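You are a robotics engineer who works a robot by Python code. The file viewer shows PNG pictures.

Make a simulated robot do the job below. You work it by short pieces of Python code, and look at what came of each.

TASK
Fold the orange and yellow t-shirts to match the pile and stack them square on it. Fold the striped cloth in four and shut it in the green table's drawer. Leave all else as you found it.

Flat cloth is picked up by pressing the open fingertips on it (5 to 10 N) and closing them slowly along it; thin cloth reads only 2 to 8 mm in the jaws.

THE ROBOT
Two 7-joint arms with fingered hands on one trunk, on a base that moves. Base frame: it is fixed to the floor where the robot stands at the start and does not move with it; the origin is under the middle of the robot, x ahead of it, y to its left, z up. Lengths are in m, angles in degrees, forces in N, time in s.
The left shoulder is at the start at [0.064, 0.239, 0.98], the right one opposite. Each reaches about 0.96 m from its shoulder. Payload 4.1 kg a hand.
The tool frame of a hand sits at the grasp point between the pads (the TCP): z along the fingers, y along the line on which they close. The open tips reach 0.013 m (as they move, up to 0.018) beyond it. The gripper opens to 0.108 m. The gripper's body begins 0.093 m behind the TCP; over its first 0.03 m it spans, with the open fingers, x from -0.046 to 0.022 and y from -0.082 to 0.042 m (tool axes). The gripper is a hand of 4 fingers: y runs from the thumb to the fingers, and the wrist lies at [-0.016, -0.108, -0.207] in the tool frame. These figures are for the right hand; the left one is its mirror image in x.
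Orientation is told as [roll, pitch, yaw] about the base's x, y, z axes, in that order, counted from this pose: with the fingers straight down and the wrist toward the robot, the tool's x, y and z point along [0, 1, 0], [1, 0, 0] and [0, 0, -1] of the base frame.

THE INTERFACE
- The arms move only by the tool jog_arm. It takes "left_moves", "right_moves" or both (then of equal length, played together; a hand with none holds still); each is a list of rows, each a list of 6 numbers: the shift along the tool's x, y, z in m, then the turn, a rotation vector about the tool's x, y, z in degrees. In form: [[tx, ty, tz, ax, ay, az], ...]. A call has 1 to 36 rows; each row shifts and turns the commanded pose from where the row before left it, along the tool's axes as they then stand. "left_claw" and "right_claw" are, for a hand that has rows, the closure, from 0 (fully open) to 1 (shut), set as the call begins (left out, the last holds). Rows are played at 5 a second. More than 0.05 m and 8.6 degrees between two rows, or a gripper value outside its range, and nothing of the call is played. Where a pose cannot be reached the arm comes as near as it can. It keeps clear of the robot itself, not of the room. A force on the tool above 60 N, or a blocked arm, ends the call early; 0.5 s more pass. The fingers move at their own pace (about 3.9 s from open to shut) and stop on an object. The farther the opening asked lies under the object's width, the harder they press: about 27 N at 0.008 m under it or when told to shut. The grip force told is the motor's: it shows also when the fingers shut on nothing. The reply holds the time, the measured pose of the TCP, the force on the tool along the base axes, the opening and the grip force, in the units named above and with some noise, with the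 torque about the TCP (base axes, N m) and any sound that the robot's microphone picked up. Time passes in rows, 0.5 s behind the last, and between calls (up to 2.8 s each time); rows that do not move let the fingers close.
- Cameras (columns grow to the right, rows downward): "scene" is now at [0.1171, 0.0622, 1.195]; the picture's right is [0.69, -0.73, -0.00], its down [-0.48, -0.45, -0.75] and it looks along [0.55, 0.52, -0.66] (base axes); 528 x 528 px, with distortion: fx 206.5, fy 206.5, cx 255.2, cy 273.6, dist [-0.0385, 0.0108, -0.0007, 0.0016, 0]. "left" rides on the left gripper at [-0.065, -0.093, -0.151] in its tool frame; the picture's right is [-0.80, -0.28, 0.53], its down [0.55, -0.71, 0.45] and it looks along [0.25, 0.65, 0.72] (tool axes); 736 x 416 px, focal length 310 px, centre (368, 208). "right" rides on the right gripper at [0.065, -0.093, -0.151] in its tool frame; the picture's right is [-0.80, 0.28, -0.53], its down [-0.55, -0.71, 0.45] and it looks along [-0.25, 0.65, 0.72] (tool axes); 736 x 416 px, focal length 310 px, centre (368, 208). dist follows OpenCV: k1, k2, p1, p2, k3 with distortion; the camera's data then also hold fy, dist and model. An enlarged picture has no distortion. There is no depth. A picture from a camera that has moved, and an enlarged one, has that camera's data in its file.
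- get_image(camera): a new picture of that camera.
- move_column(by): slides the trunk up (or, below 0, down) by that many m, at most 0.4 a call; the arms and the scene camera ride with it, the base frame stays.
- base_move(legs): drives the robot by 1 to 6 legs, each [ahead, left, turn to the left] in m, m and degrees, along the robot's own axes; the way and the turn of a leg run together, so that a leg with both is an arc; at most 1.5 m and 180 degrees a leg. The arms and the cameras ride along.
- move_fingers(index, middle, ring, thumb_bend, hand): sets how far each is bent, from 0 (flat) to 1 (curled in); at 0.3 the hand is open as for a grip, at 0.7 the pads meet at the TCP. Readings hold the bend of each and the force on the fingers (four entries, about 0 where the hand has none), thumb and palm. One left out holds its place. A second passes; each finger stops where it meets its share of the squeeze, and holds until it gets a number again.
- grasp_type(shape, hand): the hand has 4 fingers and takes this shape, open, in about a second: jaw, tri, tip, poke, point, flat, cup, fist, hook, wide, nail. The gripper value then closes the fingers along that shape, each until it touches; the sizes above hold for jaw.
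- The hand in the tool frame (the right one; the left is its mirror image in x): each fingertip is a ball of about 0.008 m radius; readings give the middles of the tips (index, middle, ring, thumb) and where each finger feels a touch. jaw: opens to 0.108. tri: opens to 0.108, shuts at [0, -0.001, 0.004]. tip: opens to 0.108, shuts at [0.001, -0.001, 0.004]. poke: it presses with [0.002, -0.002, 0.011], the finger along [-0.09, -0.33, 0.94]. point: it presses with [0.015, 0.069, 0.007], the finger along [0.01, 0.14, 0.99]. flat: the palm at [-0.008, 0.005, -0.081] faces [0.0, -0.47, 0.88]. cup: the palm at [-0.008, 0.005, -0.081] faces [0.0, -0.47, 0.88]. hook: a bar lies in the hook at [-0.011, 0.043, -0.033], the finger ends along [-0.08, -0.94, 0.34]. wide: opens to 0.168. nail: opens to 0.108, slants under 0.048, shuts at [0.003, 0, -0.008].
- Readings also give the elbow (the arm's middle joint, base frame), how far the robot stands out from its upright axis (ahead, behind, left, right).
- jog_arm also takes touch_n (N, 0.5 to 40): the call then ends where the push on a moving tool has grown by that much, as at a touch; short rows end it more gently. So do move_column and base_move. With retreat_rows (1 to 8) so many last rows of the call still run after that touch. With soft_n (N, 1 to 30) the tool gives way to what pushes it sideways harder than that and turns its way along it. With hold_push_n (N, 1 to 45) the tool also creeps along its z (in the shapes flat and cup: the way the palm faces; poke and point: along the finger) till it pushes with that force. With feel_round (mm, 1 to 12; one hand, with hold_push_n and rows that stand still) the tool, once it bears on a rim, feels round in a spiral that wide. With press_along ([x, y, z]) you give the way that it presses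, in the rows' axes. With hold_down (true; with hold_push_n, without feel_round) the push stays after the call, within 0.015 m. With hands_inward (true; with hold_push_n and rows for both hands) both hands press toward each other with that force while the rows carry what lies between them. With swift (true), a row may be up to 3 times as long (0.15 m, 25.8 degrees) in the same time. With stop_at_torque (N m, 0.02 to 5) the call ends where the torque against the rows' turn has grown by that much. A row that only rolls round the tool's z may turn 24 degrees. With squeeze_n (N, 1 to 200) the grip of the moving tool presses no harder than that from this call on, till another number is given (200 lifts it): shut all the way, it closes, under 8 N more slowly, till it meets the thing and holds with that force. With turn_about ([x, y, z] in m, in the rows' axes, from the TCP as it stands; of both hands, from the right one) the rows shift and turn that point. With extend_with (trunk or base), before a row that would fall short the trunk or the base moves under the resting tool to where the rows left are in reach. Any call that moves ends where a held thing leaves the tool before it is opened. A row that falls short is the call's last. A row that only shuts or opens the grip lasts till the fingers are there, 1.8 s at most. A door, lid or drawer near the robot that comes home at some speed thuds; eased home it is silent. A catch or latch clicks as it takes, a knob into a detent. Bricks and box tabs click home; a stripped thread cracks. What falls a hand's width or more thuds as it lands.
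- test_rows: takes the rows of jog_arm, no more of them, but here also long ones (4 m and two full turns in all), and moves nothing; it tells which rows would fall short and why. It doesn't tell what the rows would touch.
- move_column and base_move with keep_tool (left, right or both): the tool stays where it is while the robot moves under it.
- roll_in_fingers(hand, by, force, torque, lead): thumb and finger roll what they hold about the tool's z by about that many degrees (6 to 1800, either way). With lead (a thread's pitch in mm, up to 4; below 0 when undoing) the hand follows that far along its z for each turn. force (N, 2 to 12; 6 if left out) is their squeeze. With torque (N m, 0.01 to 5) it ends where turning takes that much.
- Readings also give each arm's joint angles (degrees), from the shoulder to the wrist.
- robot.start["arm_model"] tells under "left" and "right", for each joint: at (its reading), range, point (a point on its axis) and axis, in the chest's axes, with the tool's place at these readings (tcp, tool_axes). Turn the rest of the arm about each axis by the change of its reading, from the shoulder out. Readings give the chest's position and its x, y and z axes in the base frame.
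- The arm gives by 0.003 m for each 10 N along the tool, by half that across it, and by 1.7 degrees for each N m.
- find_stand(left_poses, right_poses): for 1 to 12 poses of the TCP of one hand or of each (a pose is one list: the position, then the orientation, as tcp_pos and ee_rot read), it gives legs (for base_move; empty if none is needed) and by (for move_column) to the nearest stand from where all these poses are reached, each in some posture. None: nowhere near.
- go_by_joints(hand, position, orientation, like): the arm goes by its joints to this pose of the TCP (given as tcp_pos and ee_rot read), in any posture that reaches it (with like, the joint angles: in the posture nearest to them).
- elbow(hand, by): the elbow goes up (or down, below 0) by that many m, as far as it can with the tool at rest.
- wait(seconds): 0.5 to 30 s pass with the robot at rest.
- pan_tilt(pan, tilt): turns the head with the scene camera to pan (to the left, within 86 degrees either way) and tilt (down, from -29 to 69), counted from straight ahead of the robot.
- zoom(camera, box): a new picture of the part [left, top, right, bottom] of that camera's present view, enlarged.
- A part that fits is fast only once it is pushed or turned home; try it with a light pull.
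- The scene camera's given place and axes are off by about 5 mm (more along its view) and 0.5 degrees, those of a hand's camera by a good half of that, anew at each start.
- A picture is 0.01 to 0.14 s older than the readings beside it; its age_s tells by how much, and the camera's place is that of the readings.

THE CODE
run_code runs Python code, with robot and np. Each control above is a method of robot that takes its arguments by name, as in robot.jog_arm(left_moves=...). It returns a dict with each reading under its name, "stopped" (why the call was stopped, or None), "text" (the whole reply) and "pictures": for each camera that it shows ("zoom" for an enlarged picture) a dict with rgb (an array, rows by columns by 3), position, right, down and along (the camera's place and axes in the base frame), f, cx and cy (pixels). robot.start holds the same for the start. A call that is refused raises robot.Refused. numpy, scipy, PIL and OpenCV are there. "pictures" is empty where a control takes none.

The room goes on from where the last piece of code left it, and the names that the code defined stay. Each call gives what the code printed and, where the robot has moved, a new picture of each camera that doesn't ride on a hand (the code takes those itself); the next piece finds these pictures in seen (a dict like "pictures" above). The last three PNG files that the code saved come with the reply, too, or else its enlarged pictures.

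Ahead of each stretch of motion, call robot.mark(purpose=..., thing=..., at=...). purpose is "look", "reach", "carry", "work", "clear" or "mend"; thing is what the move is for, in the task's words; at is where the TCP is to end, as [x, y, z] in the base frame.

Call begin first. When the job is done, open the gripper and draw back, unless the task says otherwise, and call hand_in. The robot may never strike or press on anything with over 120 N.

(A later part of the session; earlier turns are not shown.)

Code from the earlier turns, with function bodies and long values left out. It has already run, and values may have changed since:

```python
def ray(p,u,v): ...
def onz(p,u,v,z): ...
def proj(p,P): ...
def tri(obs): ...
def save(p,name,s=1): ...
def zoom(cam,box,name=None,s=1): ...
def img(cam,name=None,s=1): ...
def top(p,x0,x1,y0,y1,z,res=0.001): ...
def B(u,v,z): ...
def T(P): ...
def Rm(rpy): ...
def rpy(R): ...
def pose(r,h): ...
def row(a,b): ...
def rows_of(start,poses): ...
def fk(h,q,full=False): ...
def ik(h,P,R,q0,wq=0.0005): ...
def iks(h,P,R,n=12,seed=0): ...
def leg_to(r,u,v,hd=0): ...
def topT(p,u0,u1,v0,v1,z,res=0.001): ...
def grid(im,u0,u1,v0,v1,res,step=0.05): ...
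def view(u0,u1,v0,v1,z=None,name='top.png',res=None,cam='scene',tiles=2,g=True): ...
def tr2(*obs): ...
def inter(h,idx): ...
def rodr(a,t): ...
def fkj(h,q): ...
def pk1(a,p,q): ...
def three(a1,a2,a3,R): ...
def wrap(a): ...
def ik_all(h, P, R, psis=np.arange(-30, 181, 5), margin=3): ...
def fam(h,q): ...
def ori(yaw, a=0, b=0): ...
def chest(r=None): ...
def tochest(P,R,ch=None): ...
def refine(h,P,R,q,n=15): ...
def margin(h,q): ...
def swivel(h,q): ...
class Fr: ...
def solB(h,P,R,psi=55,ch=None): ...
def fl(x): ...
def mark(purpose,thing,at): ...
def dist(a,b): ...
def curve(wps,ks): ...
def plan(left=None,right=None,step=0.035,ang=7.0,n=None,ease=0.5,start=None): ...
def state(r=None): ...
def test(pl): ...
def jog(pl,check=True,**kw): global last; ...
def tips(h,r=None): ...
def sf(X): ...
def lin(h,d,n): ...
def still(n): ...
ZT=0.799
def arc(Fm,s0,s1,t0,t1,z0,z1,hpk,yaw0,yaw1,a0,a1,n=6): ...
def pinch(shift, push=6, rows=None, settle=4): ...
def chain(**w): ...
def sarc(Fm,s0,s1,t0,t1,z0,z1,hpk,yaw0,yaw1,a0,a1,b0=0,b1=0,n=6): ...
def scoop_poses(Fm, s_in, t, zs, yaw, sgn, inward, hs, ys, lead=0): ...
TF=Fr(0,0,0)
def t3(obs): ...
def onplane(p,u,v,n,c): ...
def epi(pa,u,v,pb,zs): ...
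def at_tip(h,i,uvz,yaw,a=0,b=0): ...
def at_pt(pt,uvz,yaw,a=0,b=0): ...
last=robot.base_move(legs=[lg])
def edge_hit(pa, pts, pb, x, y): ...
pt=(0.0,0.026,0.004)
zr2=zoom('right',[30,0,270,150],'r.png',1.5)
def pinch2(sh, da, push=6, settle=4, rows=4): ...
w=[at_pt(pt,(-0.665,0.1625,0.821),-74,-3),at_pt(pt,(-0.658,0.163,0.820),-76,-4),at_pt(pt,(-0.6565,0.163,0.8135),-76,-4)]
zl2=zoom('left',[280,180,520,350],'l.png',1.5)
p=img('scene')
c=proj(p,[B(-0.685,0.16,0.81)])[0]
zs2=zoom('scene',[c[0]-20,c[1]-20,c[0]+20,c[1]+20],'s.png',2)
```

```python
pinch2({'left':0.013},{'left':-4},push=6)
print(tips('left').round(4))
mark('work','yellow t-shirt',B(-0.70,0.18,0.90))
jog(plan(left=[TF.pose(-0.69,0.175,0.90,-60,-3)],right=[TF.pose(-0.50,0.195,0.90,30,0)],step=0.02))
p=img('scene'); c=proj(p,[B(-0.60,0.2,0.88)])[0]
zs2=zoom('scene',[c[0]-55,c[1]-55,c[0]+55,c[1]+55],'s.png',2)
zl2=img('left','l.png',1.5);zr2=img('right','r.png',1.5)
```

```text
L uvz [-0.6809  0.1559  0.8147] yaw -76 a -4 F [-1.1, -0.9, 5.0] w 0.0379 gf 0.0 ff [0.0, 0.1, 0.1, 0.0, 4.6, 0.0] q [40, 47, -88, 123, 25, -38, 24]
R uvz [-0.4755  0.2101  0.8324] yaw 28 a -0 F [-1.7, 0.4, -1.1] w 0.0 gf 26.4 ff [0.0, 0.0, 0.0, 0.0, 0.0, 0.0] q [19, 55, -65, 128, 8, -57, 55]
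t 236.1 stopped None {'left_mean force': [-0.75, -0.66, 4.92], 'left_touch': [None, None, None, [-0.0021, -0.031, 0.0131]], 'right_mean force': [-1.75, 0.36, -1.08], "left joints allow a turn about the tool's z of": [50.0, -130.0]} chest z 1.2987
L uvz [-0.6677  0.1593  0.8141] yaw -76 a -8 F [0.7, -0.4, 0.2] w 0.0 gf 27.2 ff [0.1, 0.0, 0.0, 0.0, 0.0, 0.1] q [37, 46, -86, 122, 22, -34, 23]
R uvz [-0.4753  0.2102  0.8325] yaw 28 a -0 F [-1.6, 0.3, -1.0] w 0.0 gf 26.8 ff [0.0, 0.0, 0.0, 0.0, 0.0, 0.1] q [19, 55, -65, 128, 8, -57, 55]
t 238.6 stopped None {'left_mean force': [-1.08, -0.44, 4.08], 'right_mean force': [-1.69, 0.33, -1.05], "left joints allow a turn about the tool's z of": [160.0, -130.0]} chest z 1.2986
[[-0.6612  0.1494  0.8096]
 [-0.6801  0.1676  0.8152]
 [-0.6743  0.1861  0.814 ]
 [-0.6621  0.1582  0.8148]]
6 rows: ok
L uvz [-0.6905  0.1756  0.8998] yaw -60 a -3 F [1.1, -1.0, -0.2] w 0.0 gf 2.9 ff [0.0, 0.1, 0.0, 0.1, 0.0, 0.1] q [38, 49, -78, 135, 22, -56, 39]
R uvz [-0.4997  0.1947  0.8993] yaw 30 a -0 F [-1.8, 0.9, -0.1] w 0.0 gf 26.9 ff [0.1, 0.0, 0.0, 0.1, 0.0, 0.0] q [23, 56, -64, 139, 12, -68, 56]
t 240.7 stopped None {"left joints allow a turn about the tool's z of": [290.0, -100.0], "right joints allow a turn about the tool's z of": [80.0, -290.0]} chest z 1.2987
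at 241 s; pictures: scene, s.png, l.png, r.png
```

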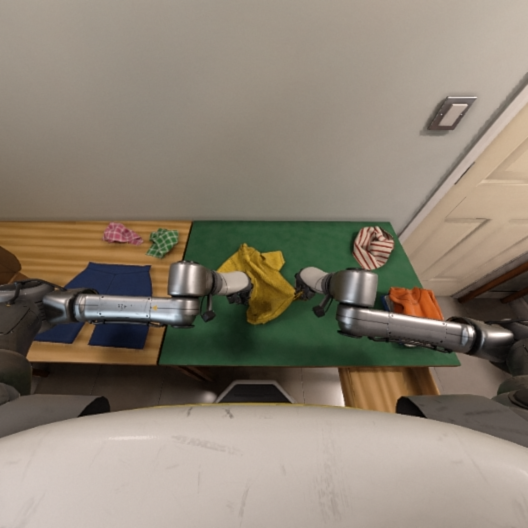

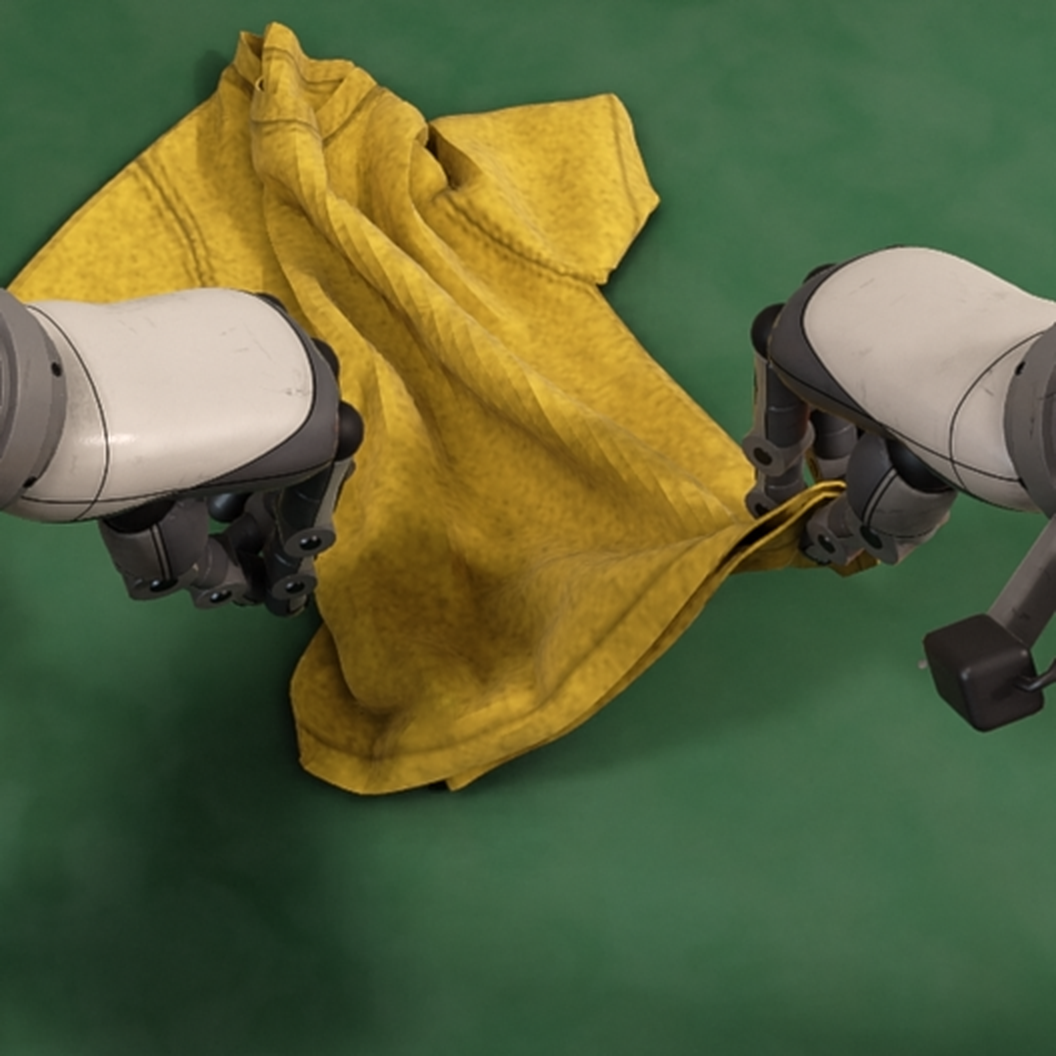

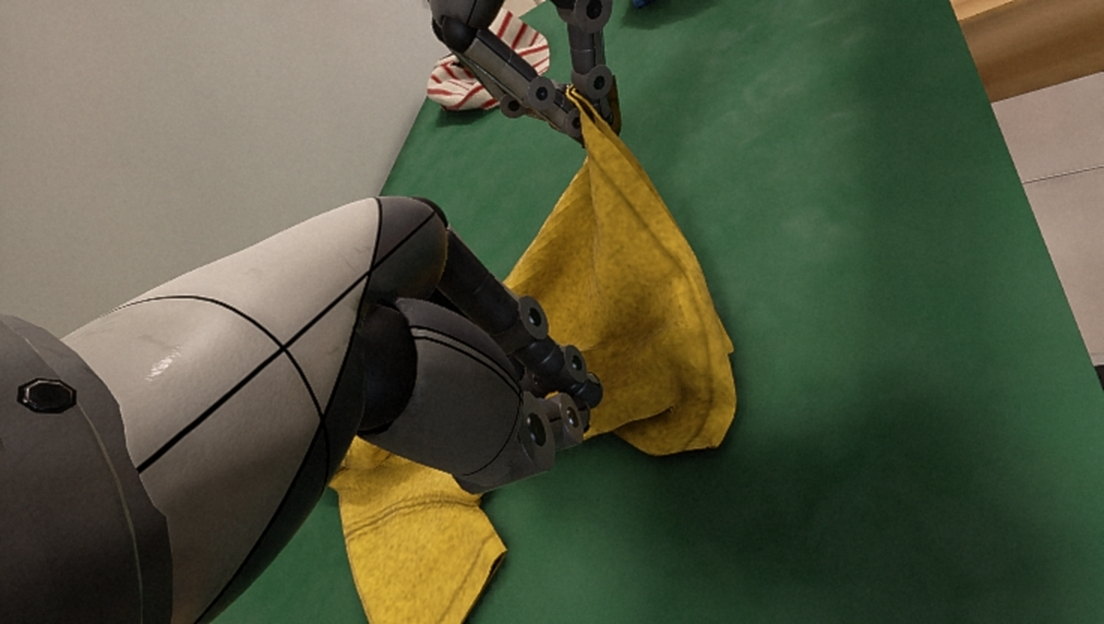

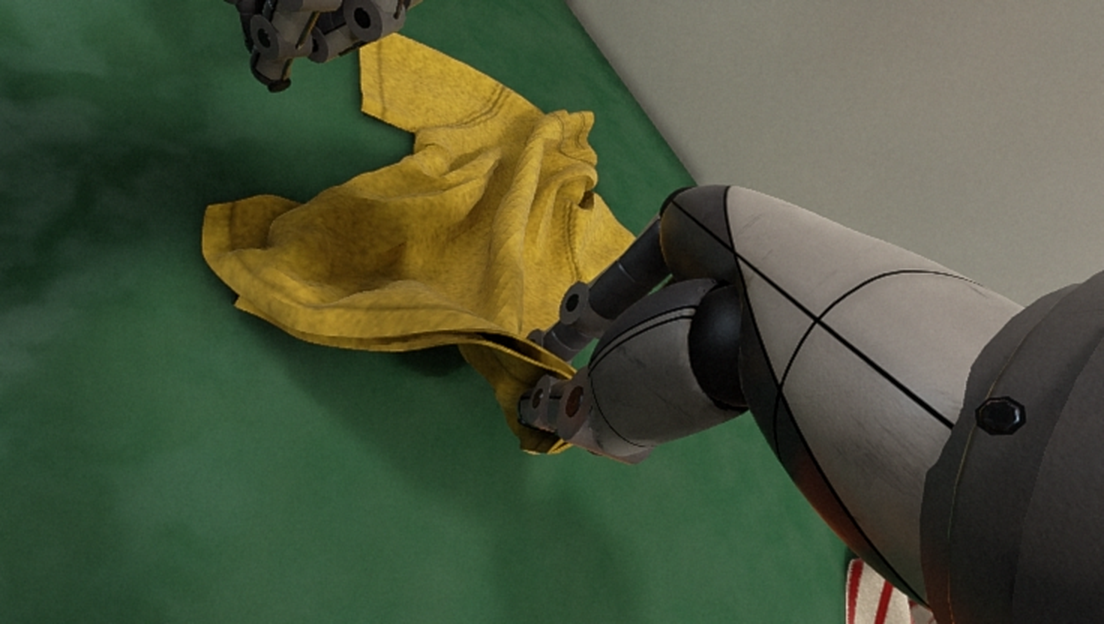

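```python
p=img('scene'); c=proj(p,[B(-0.655,0.17,0.81)])[0]
zs2=zoom('scene',[c[0]-16,c[1]-16,c[0]+16,c[1]+16],'s.png',2)
zl2=zoom('left',[370,210,530,310],'l.png',1.5)
zr2=zoom('right',[110,110,300,240],'r.png',1.5)
```

```text
at 241 s; pictures: s.png, l.png, r.png
```

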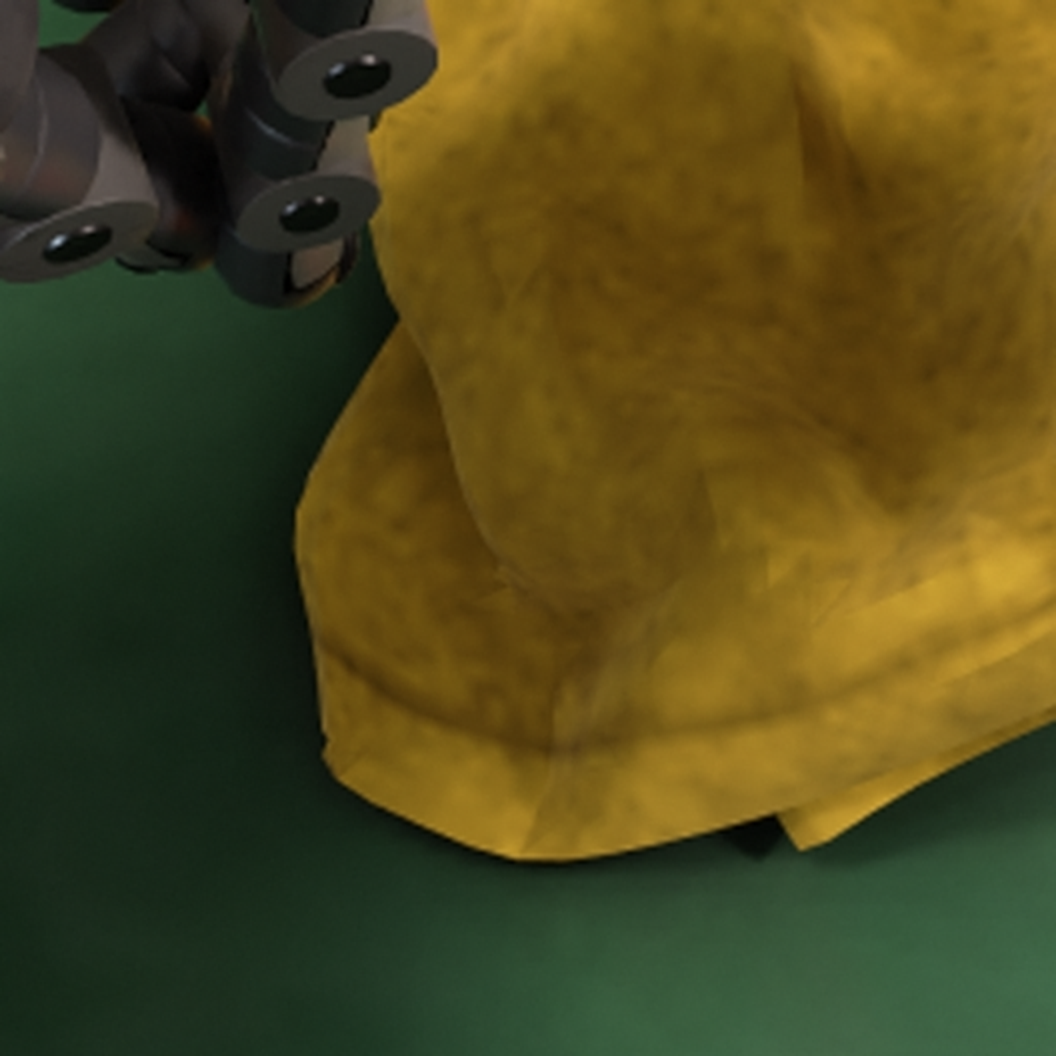

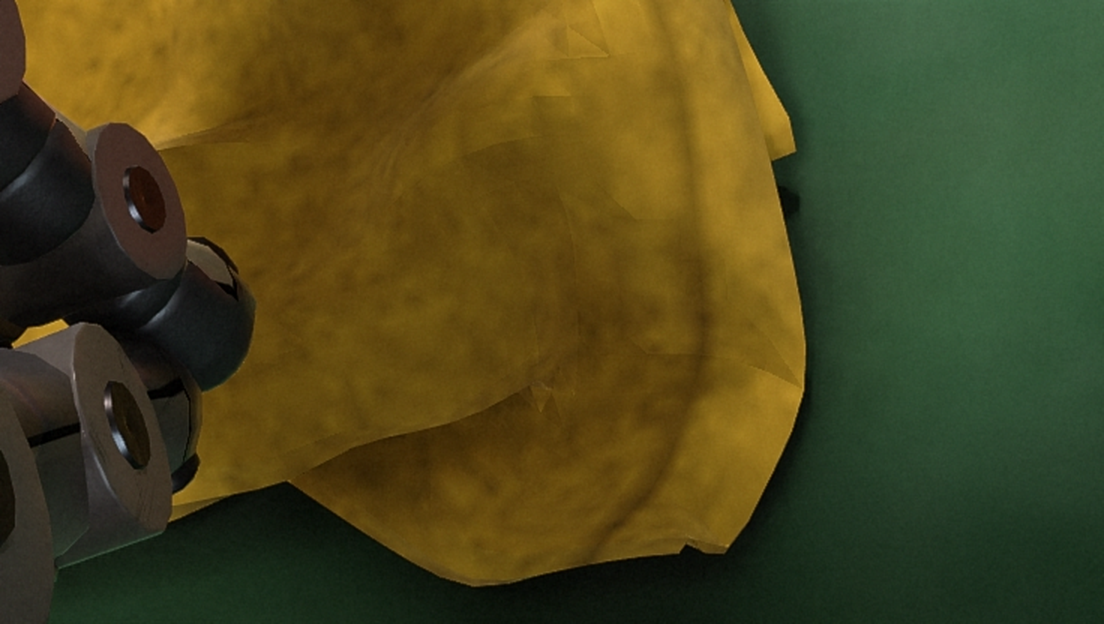

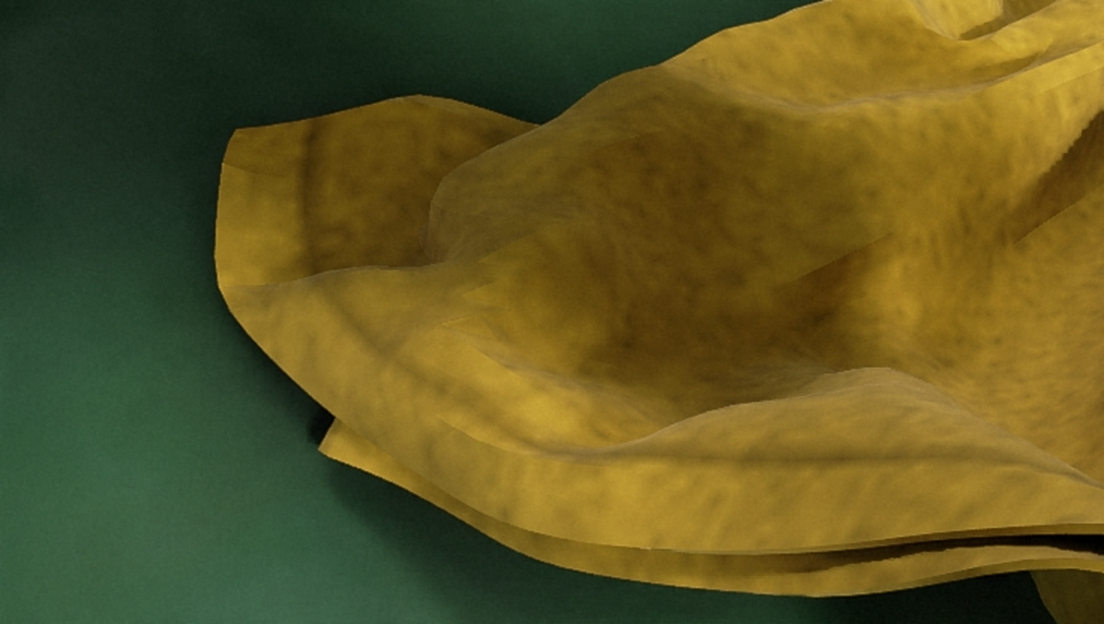

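```python
print('B',t3([(zs2,333/2,772/2),(zl2,727/1.5,552/1.5),(zr2,235/1.5,129/1.5)]))
print('side',t3([(zs2,297/2,525/2),(zl2,475/1.5,586/1.5),(zr2,420/1.5,95/1.5)]))
print('apex',t3([(zs2,525/2,858/2),(zl2,803/1.5,387/1.5),(zr2,220/1.5,288/1.5)]))
print('nose',t3([(zs2,510/2,575/2),(zl2,540/1.5,388/1.5),(zr2,432/1.5,205/1.5)]))
print('pointy',t3([(zs2,802/2,850/2),(zl2,795/1.5,152/1.5),(zr2,318/1.5,449/1.5)]))
mark('reach','yellow t-shirt',B(-0.68,0.145,0.82))
last=robot.base_move(legs=[leg_to(last,-0.65,-0.47,0)],keep_tool='both');state()
print(T([*last['robot x, y, heading'][:2],0]),last['robot x, y, heading'][2])
p=img('scene'); c=proj(p,[B(-0.655,0.15,0.81)])[0]
zs2=zoom('scene',[c[0]-45,c[1]-45,c[0]+45,c[1]+45],'s.png',2)
zl2=zoom('left',[370,210,530,310],'l.png',1.5)
zr2=zoom('right',[110,110,300,240],'r.png',1.5)
```

```text
B (array([-0.6795,  0.1464,  0.8046]), array([0.0029, 0.0035, 0.0061]))
side (array([-0.6842,  0.1787,  0.8004]), array([0.003 , 0.002 , 0.0043]))
apex (array([-0.6567,  0.1374,  0.798 ]), array([0.0021, 0.0021, 0.0035]))
nose (array([-0.6588,  0.1693,  0.8059]), array([0.0021, 0.002 , 0.0036]))
pointy (array([-0.6244,  0.1376,  0.8005]), array([0.0021, 0.0019, 0.0034]))
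L uvz [-0.69    0.1726  0.8995] yaw -60 a -3 F [-0.2, -1.3, -0.3] w 0.0 gf 3.2 ff [0.0, 0.0, 0.1, 0.0, 0.0, 0.0] q [60, 43, -79, 101, 57, -37, 18]
R uvz [-0.4991  0.1918  0.8991] yaw 30 a -0 F [-1.1, 1.3, 0.3] w 0.0 gf 27.5 ff [0.0, 0.0, 0.0, 0.0, 0.0, 0.1] q [45, 48, -62, 105, 38, -54, 41]
t 246.4 stopped None {} chest z 1.2985
[-0.6555 -0.4691  0.    ] 95.3
at 247 s; pictures: scene, s.png, l.png, r.png
```

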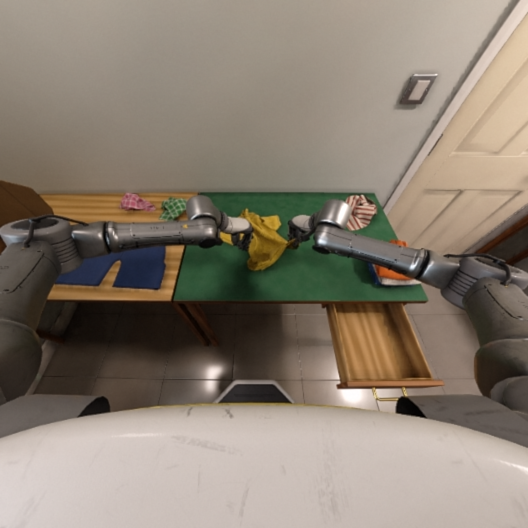

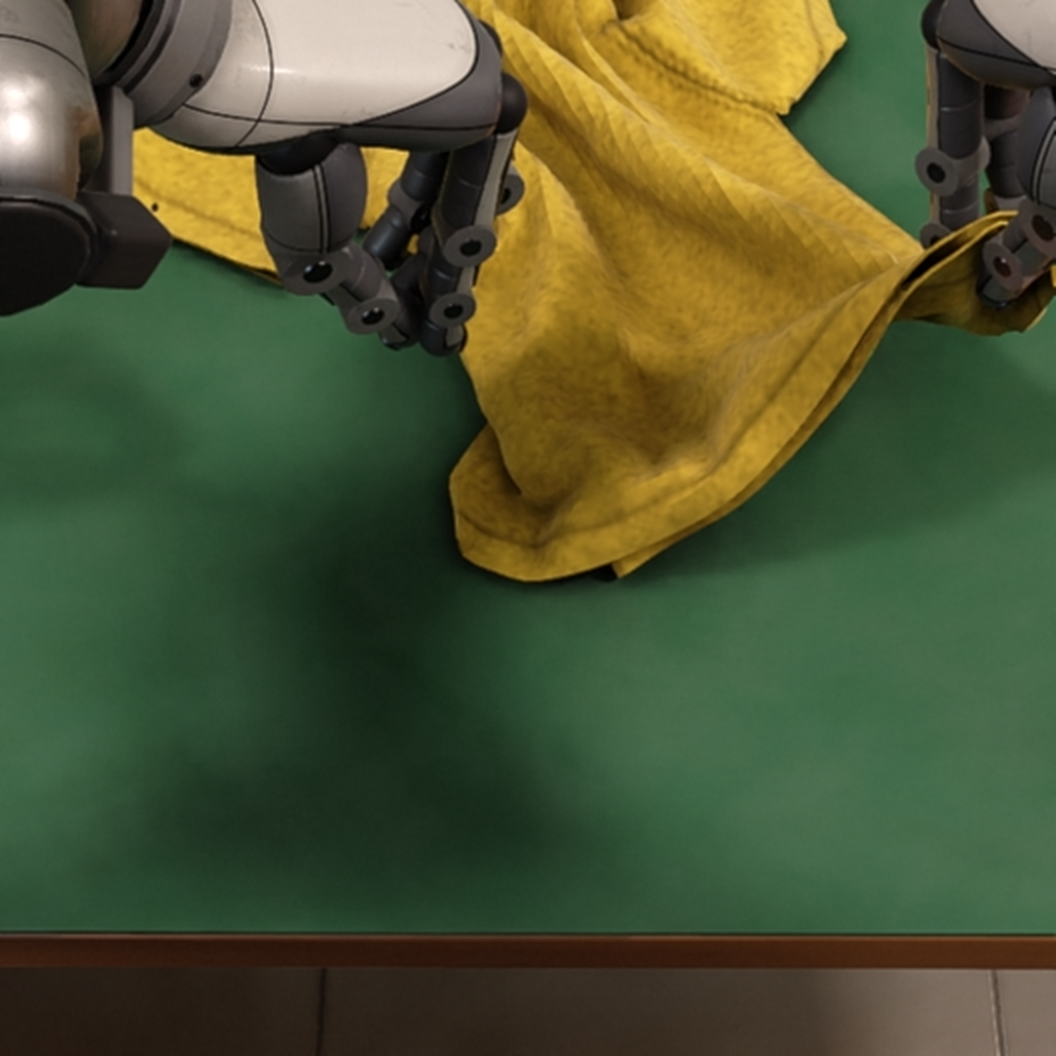

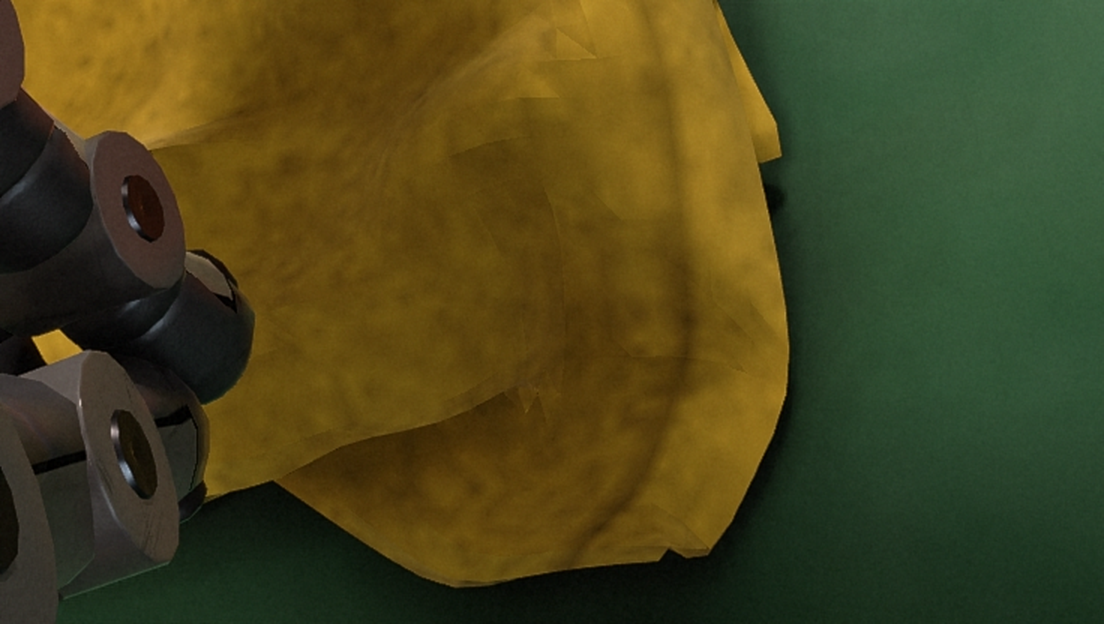

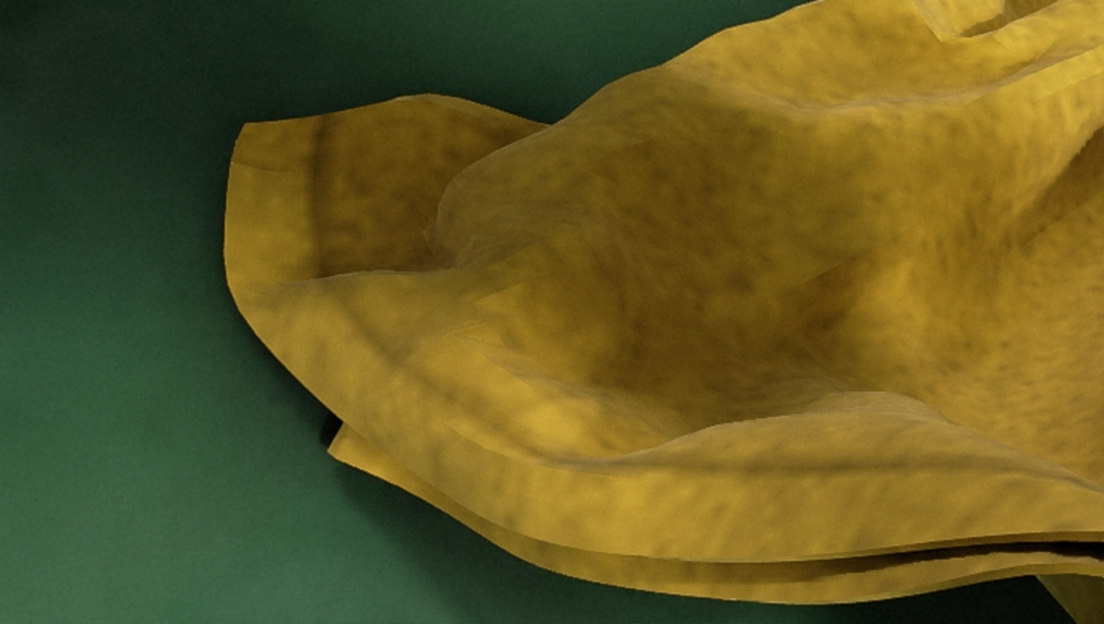

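```python
print([T(onz(zs2,x/2,933/2,ZT)).round(4) for x in (100,500,1000)], T(onz(zs2,462/2,553/2,0.804)).round(4))
w=[at_pt(pt,(-0.668,0.162,0.865),-57,4),at_pt(pt,(-0.6665,0.1585,0.83),-55,8),at_pt(pt,(-0.6665,0.1585,0.812),-55,8)]
mark('reach','yellow t-shirt',w[-1])
jog(plan(left=w,step=0.014),left_claw=0.66)
print(tips('left').round(4))
jog({'left_moves':still(3)},check=False,hold_push_n=5)
z0=tips('left')[:2,2].mean()
wl=[at_pt(pt,(-0.703,0.10,z0),-42,8),at_pt(pt,(-0.733,0.014,z0),-25,8)]
wr=[TF.pose(-0.518,0.125,0.90,30,0),TF.pose(-0.545,0.045,0.90,30,0)]
mark('work','yellow t-shirt',wl[-1])
jog(plan(left=wl,right=wr,step=0.016),hold_push_n=5)
print(tips('left').round(4))
p=img('scene'); c=proj(p,[B(-0.68,0.08,0.81)])[0]
zs2=zoom('scene',[c[0]-45,c[1]-45,c[0]+45,c[1]+45],'s.png',2)
zl2=zoom('left',[280,170,520,340],'l.png',1.5)
zr2=img('right','r.png',1.5)
```

```text
[array([-0.7938,  0.0009,  0.799 ]), array([-0.6665,  0.001 ,  0.799 ]), array([-0.5073,  0.0012,  0.799 ])] [-0.6812  0.1454  0.804 ]
8 rows: ok
L uvz [-0.6872  0.144   0.8203] yaw -55 a 8 F [0.8, -1.3, 0.8] w 0.037 gf 0.0 ff [0.0, 0.0, 0.1, 0.0, 0.1, 0.1] q [56, 36, -82, 95, 50, -46, 25]
R uvz [-0.4991  0.1916  0.8992] yaw 30 a -0 F [-1.1, 0.7, 0.3] w 0.0 gf 27.5 ff [0.0, 0.1, 0.1, 0.1, 0.0, 0.0] q [45, 48, -62, 105, 38, -54, 41]
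t 248.7 stopped None {"left joints allow a turn about the tool's z of": [90.0, -120.0]} chest z 1.2985
[[-0.6611  0.1506  0.8115]
 [-0.6722  0.1664  0.8126]
 [-0.6813  0.181   0.8166]
 [-0.7104  0.13    0.821 ]]
L uvz [-0.6866  0.1432  0.8171] yaw -55 a 8 F [0.0, -1.4, 4.8] w 0.0374 gf 0.0 ff [0.0, 0.1, 0.1, 0.1, 0.0, 0.0] q [56, 36, -82, 95, 50, -45, 25]
R uvz [-0.4989  0.1914  0.8992] yaw 30 a -0 F [-1.1, 0.7, 0.3] w 0.0 gf 26.6 ff [0.1, 0.0, 0.0, 0.1, 0.1, 0.0] q [45, 48, -62, 104, 38, -54, 41]
t 250.0 stopped None {'left_mean force': [-0.12, -1.08, 2.62], 'right_mean force': [-1.08, 0.73, 0.28], "left joints allow a turn about the tool's z of": [90.0, -130.0]} chest z 1.2986
12 rows: ok
L uvz [-0.7436 -0.0082  0.8175] yaw -25 a 8 F [0.1, -0.1, 4.2] w 0.0372 gf 0.0 ff [0.1, 0.0, 0.0, 0.1, 0.1, 0.0] q [33, 43, -76, 122, 14, -72, 65]
R uvz [-0.5456  0.0456  0.8769] yaw 30 a -0 F [-1.3, 0.7, -0.1] w 0.0 gf 27.1 ff [0.0, 0.0, 0.0, 0.0, 0.0, 0.0] q [31, 46, -65, 125, 18, -66, 53]
t 252.9 stopped None {"left joints allow a turn about the tool's z of": [250.0, -60.0], "right joints allow a turn about the tool's z of": [80.0, -280.0]} chest z 1.2985
[[-0.7245  0.0109  0.8103]
 [-0.742   0.0187  0.8098]
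 [-0.7573  0.0266  0.8138]
 [-0.7564 -0.032   0.8181]]
at 253 s; pictures: scene, s.png, l.png, r.png
```

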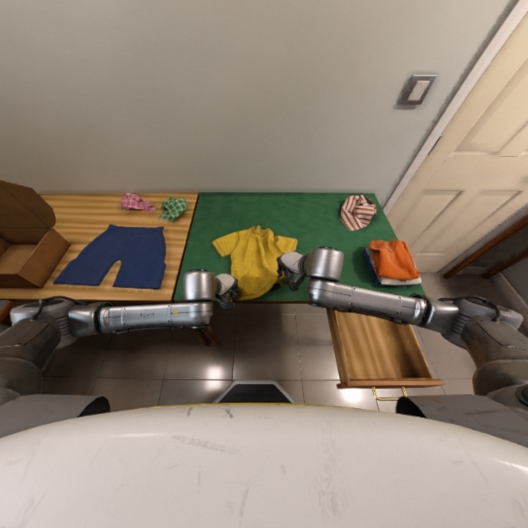

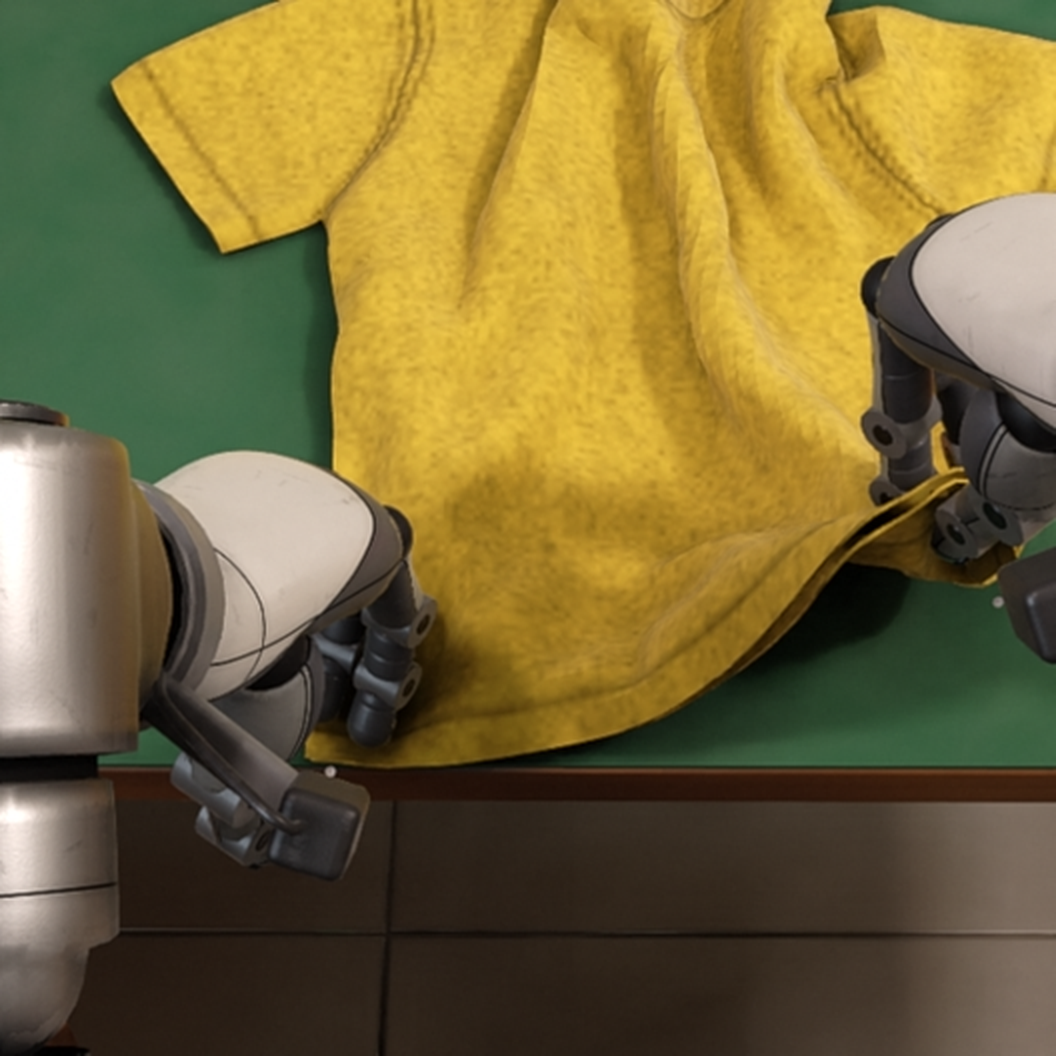

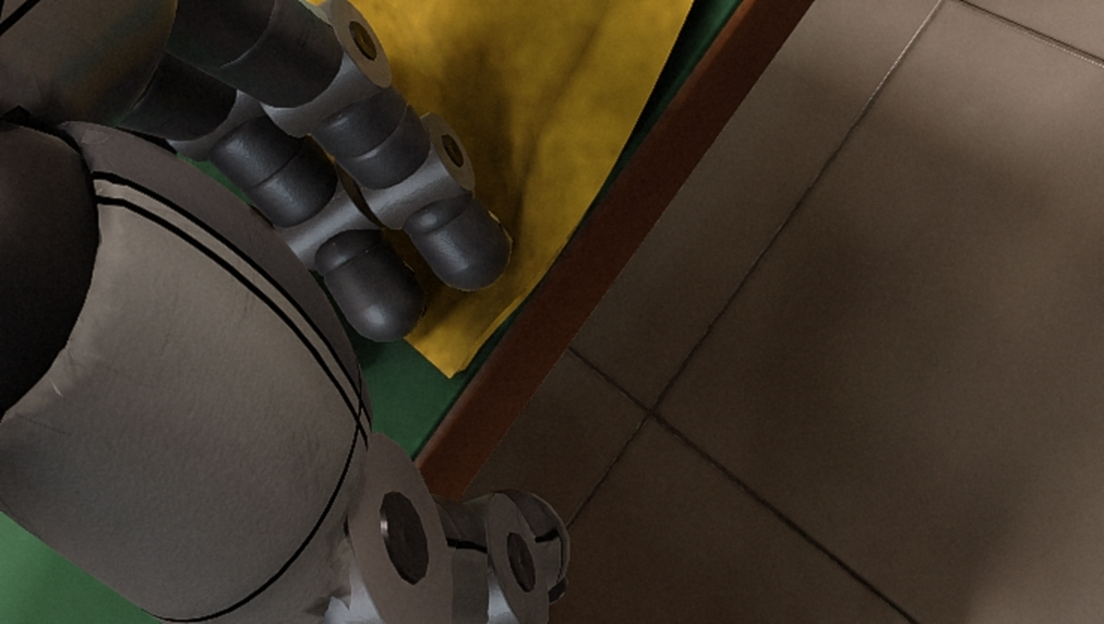

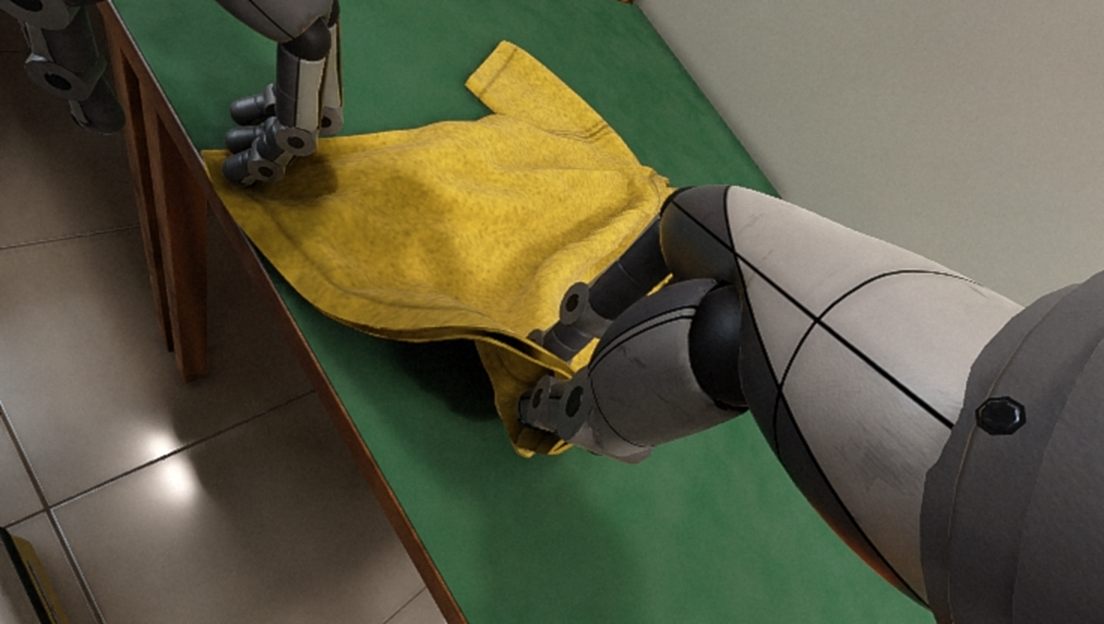

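```python
pt2=(0.0,0.031,0.004)
w=[at_pt(pt2,(-0.731,0.020,0.822),-23,-6),at_pt(pt2,(-0.726,0.034,0.821),-20,-19),at_pt(pt2,(-0.725,0.036,0.8115),-20,-22)]
mark('reach','yellow t-shirt',w[-1])
jog(plan(left=w,step=0.012),left_claw=0.58)
jog({'left_moves':still(3)},check=False,hold_push_n=5)
tp=tips('left');print(tp.round(4));m0=tp[:2].mean(0)
zl2=zoom('left',[280,170,520,340],'l.png',1.5)
p=img('scene'); c=proj(p,[B(-0.73,0.01,0.81)])[0]
zs2=zoom('scene',[c[0]-20,c[1]-20,c[0]+20,c[1]+20],'s.png',2)
zr2=zoom('right',[60,30,260,170],'r.png',1.5)
```

```text
6 rows: ok
L uvz [-0.7362  0.0062  0.8024] yaw -20 a -22 F [-0.2, -1.9, 1.1] w 0.0458 gf 0.0 ff [0.0, 0.0, 0.0, 0.1, 0.0, 0.0] q [14, 40, -71, 112, -34, -52, 81]
R uvz [-0.5456  0.0451  0.8774] yaw 30 a 0 F [-0.2, 0.9, 0.0] w 0.0 gf 26.6 ff [0.1, 0.1, 0.0, 0.0, 0.0, 0.1] q [31, 46, -65, 125, 18, -66, 53]
t 254.8 stopped None {"left joints allow a turn about the tool's z of": [240.0, -100.0]} chest z 1.2986
L uvz [-0.7359  0.0069  0.8025] yaw -20 a -22 F [-0.3, -2.4, 3.4] w 0.0454 gf 0.0 ff [0.1, 0.1, 0.0, 0.0, 0.0, 0.0] q [13, 40, -71, 112, -35, -52, 81]
R uvz [-0.5456  0.0452  0.8773] yaw 30 a 0 F [0.0, 1.0, 0.0] w 0.0 gf 26.5 ff [0.1, 0.0, 0.0, 0.0, 0.0, 0.0] q [31, 46, -65, 125, 18, -66, 53]
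t 255.9 stopped None {'left_mean force': [-0.01, -2.18, 3.34], 'right_mean force': [-0.12, 1.0, 0.05], "left joints allow a turn about the tool's z of": [240.0, -100.0]} chest z 1.2985
[[-0.7174  0.0317  0.8099]
 [-0.7356  0.0381  0.8107]
 [-0.7512  0.0433  0.8145]
 [-0.7485 -0.0178  0.7879]]
at 256 s; pictures: scene, l.png, s.png, r.png
```

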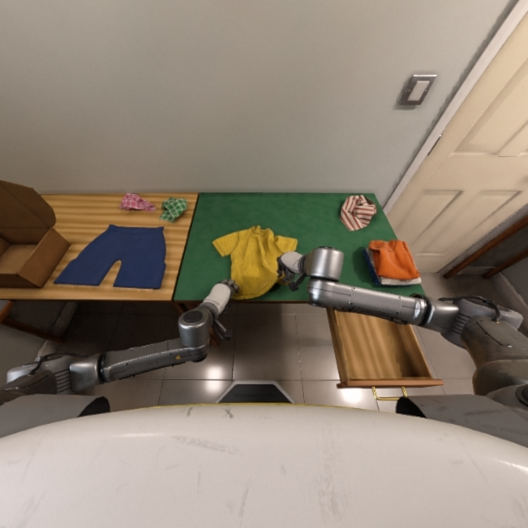

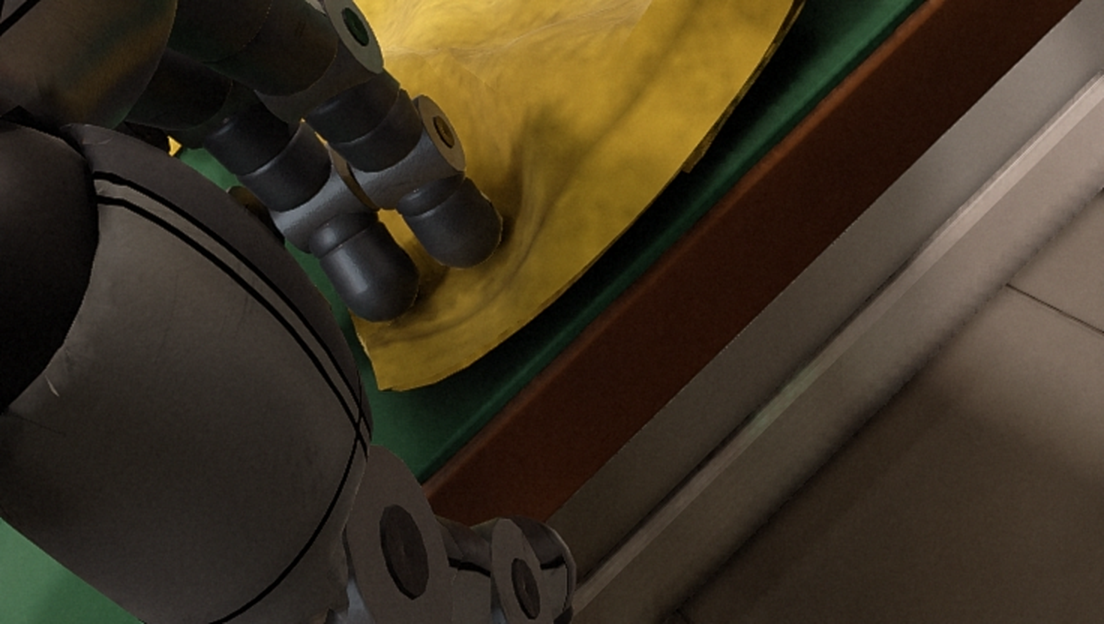

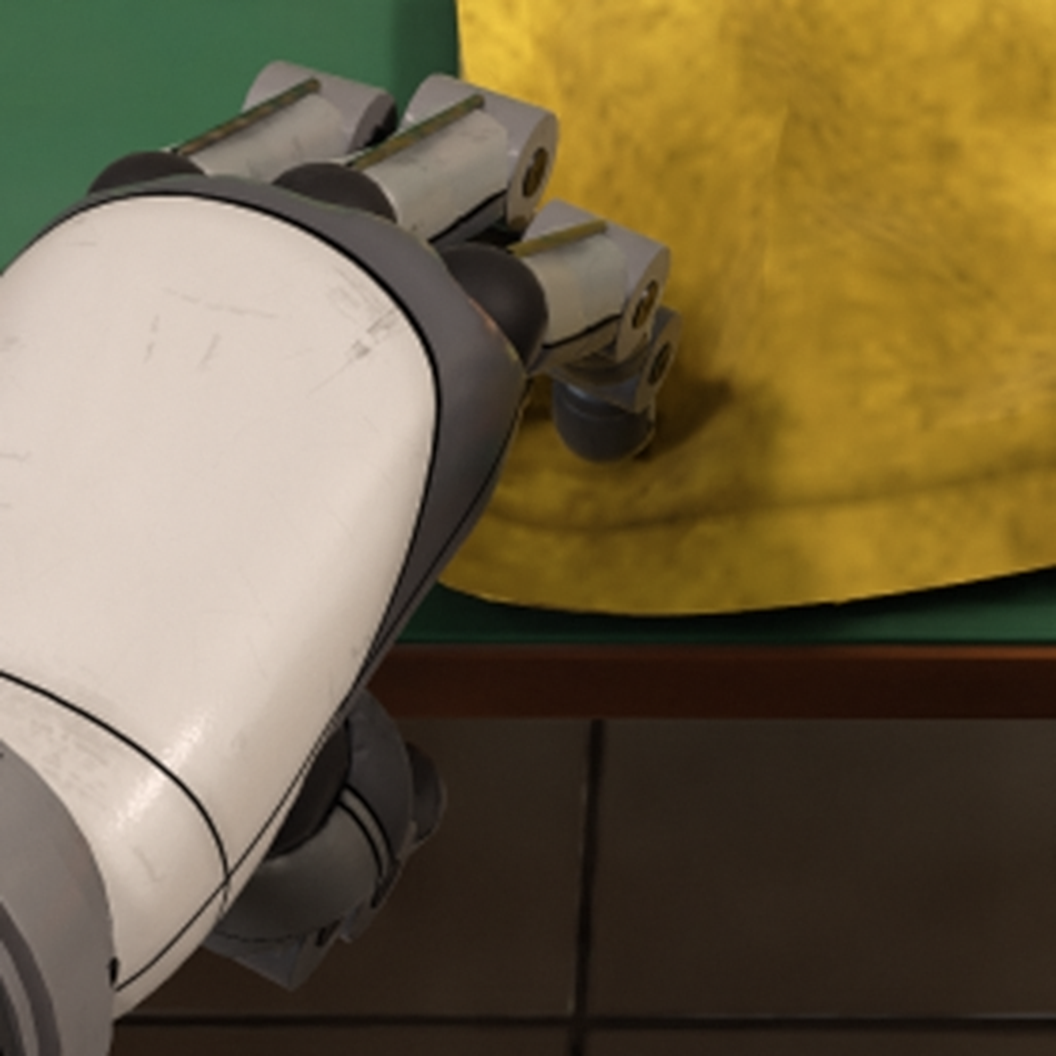

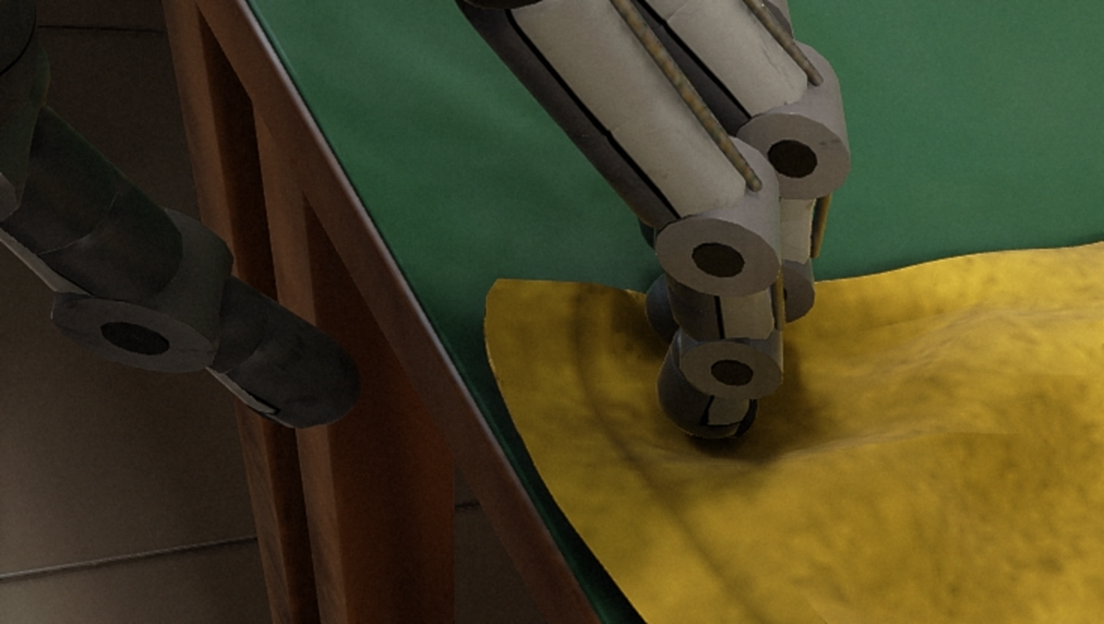

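```python
P0=T(pose(last,'left')[0])
ps=[TF.pose(P0[0]+0.004*k/8,P0[1]-0.015*min(1,k/6),P0[2]+0.0075*k/8,-20+8*k/8,-22) for k in range(1,9)]
jog({'left_moves':rows_of(pose(last,'left'),ps)+still(4)},check=False,hold_push_n=5,left_claw=1)
print(tips('left').round(4))
zr2=zoom('right',[60,30,260,170],'r.png',1.5)
mark('work','yellow t-shirt',B(-0.745,0.0,0.885))
jog(plan(left=[TF.pose(-0.745,0.005,0.885,-25,-8)],step=0.02))
p=img('scene'); c=proj(p,[B(-0.65,0.03,0.86)])[0]
zs2=zoom('scene',[c[0]-55,c[1]-55,c[0]+55,c[1]+55],'s.png',2)
zl2=img('left','l.png',1.5)
```

```text
L uvz [-0.7314 -0.0068  0.8079] yaw -12 a -22 F [1.1, -0.3, 4.6] w 0.0156 gf 4.2 ff [0.0, 0.1, 3.6, 0.1, 0.1, 0.0] q [10, 35, -70, 113, -38, -61, 81]
R uvz [-0.5454  0.0453  0.8772] yaw 30 a 0 F [0.2, 1.0, 0.3] w 0.0 gf 27.3 ff [0.1, 0.1, 0.0, 0.0, 0.0, 0.0] q [31, 46, -65, 125, 18, -66, 53]
t 258.8 stopped None {'left_mean force': [0.73, -0.57, 2.03], 'left_touch': [None, None, [0.0313, -0.0001, 0.0092], None], 'right_mean force': [0.11, 0.99, 0.23], "left joints allow a turn about the tool's z of": [240.0, -90.0]} chest z 1.2986
[[-0.718   0.0144  0.8126]
 [-0.7335  0.0226  0.8152]
 [-0.7588  0.0002  0.8081]
 [-0.7295 -0.0108  0.8038]]
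5 rows: ok
L uvz [-0.7453  0.0046  0.8836] yaw -25 a -8 F [0.1, -1.3, -0.3] w 0.011 gf 27.4 ff [0.1, 0.0, 0.0, 0.0, 0.1, 0.1] q [25, 46, -70, 130, -1, -69, 64]
R uvz [-0.5455  0.0454  0.8773] yaw 30 a 0 F [0.1, 0.6, 0.5] w 0.0 gf 26.9 ff [0.0, 0.0, 0.0, 0.0, 0.0, 0.0] q [31, 46, -65, 125, 18, -66, 53]
t 260.3 stopped None {"left joints allow a turn about the tool's z of": [90.0, -90.0]} chest z 1.2978
at 261 s; pictures: scene, r.png, s.png, l.png
```

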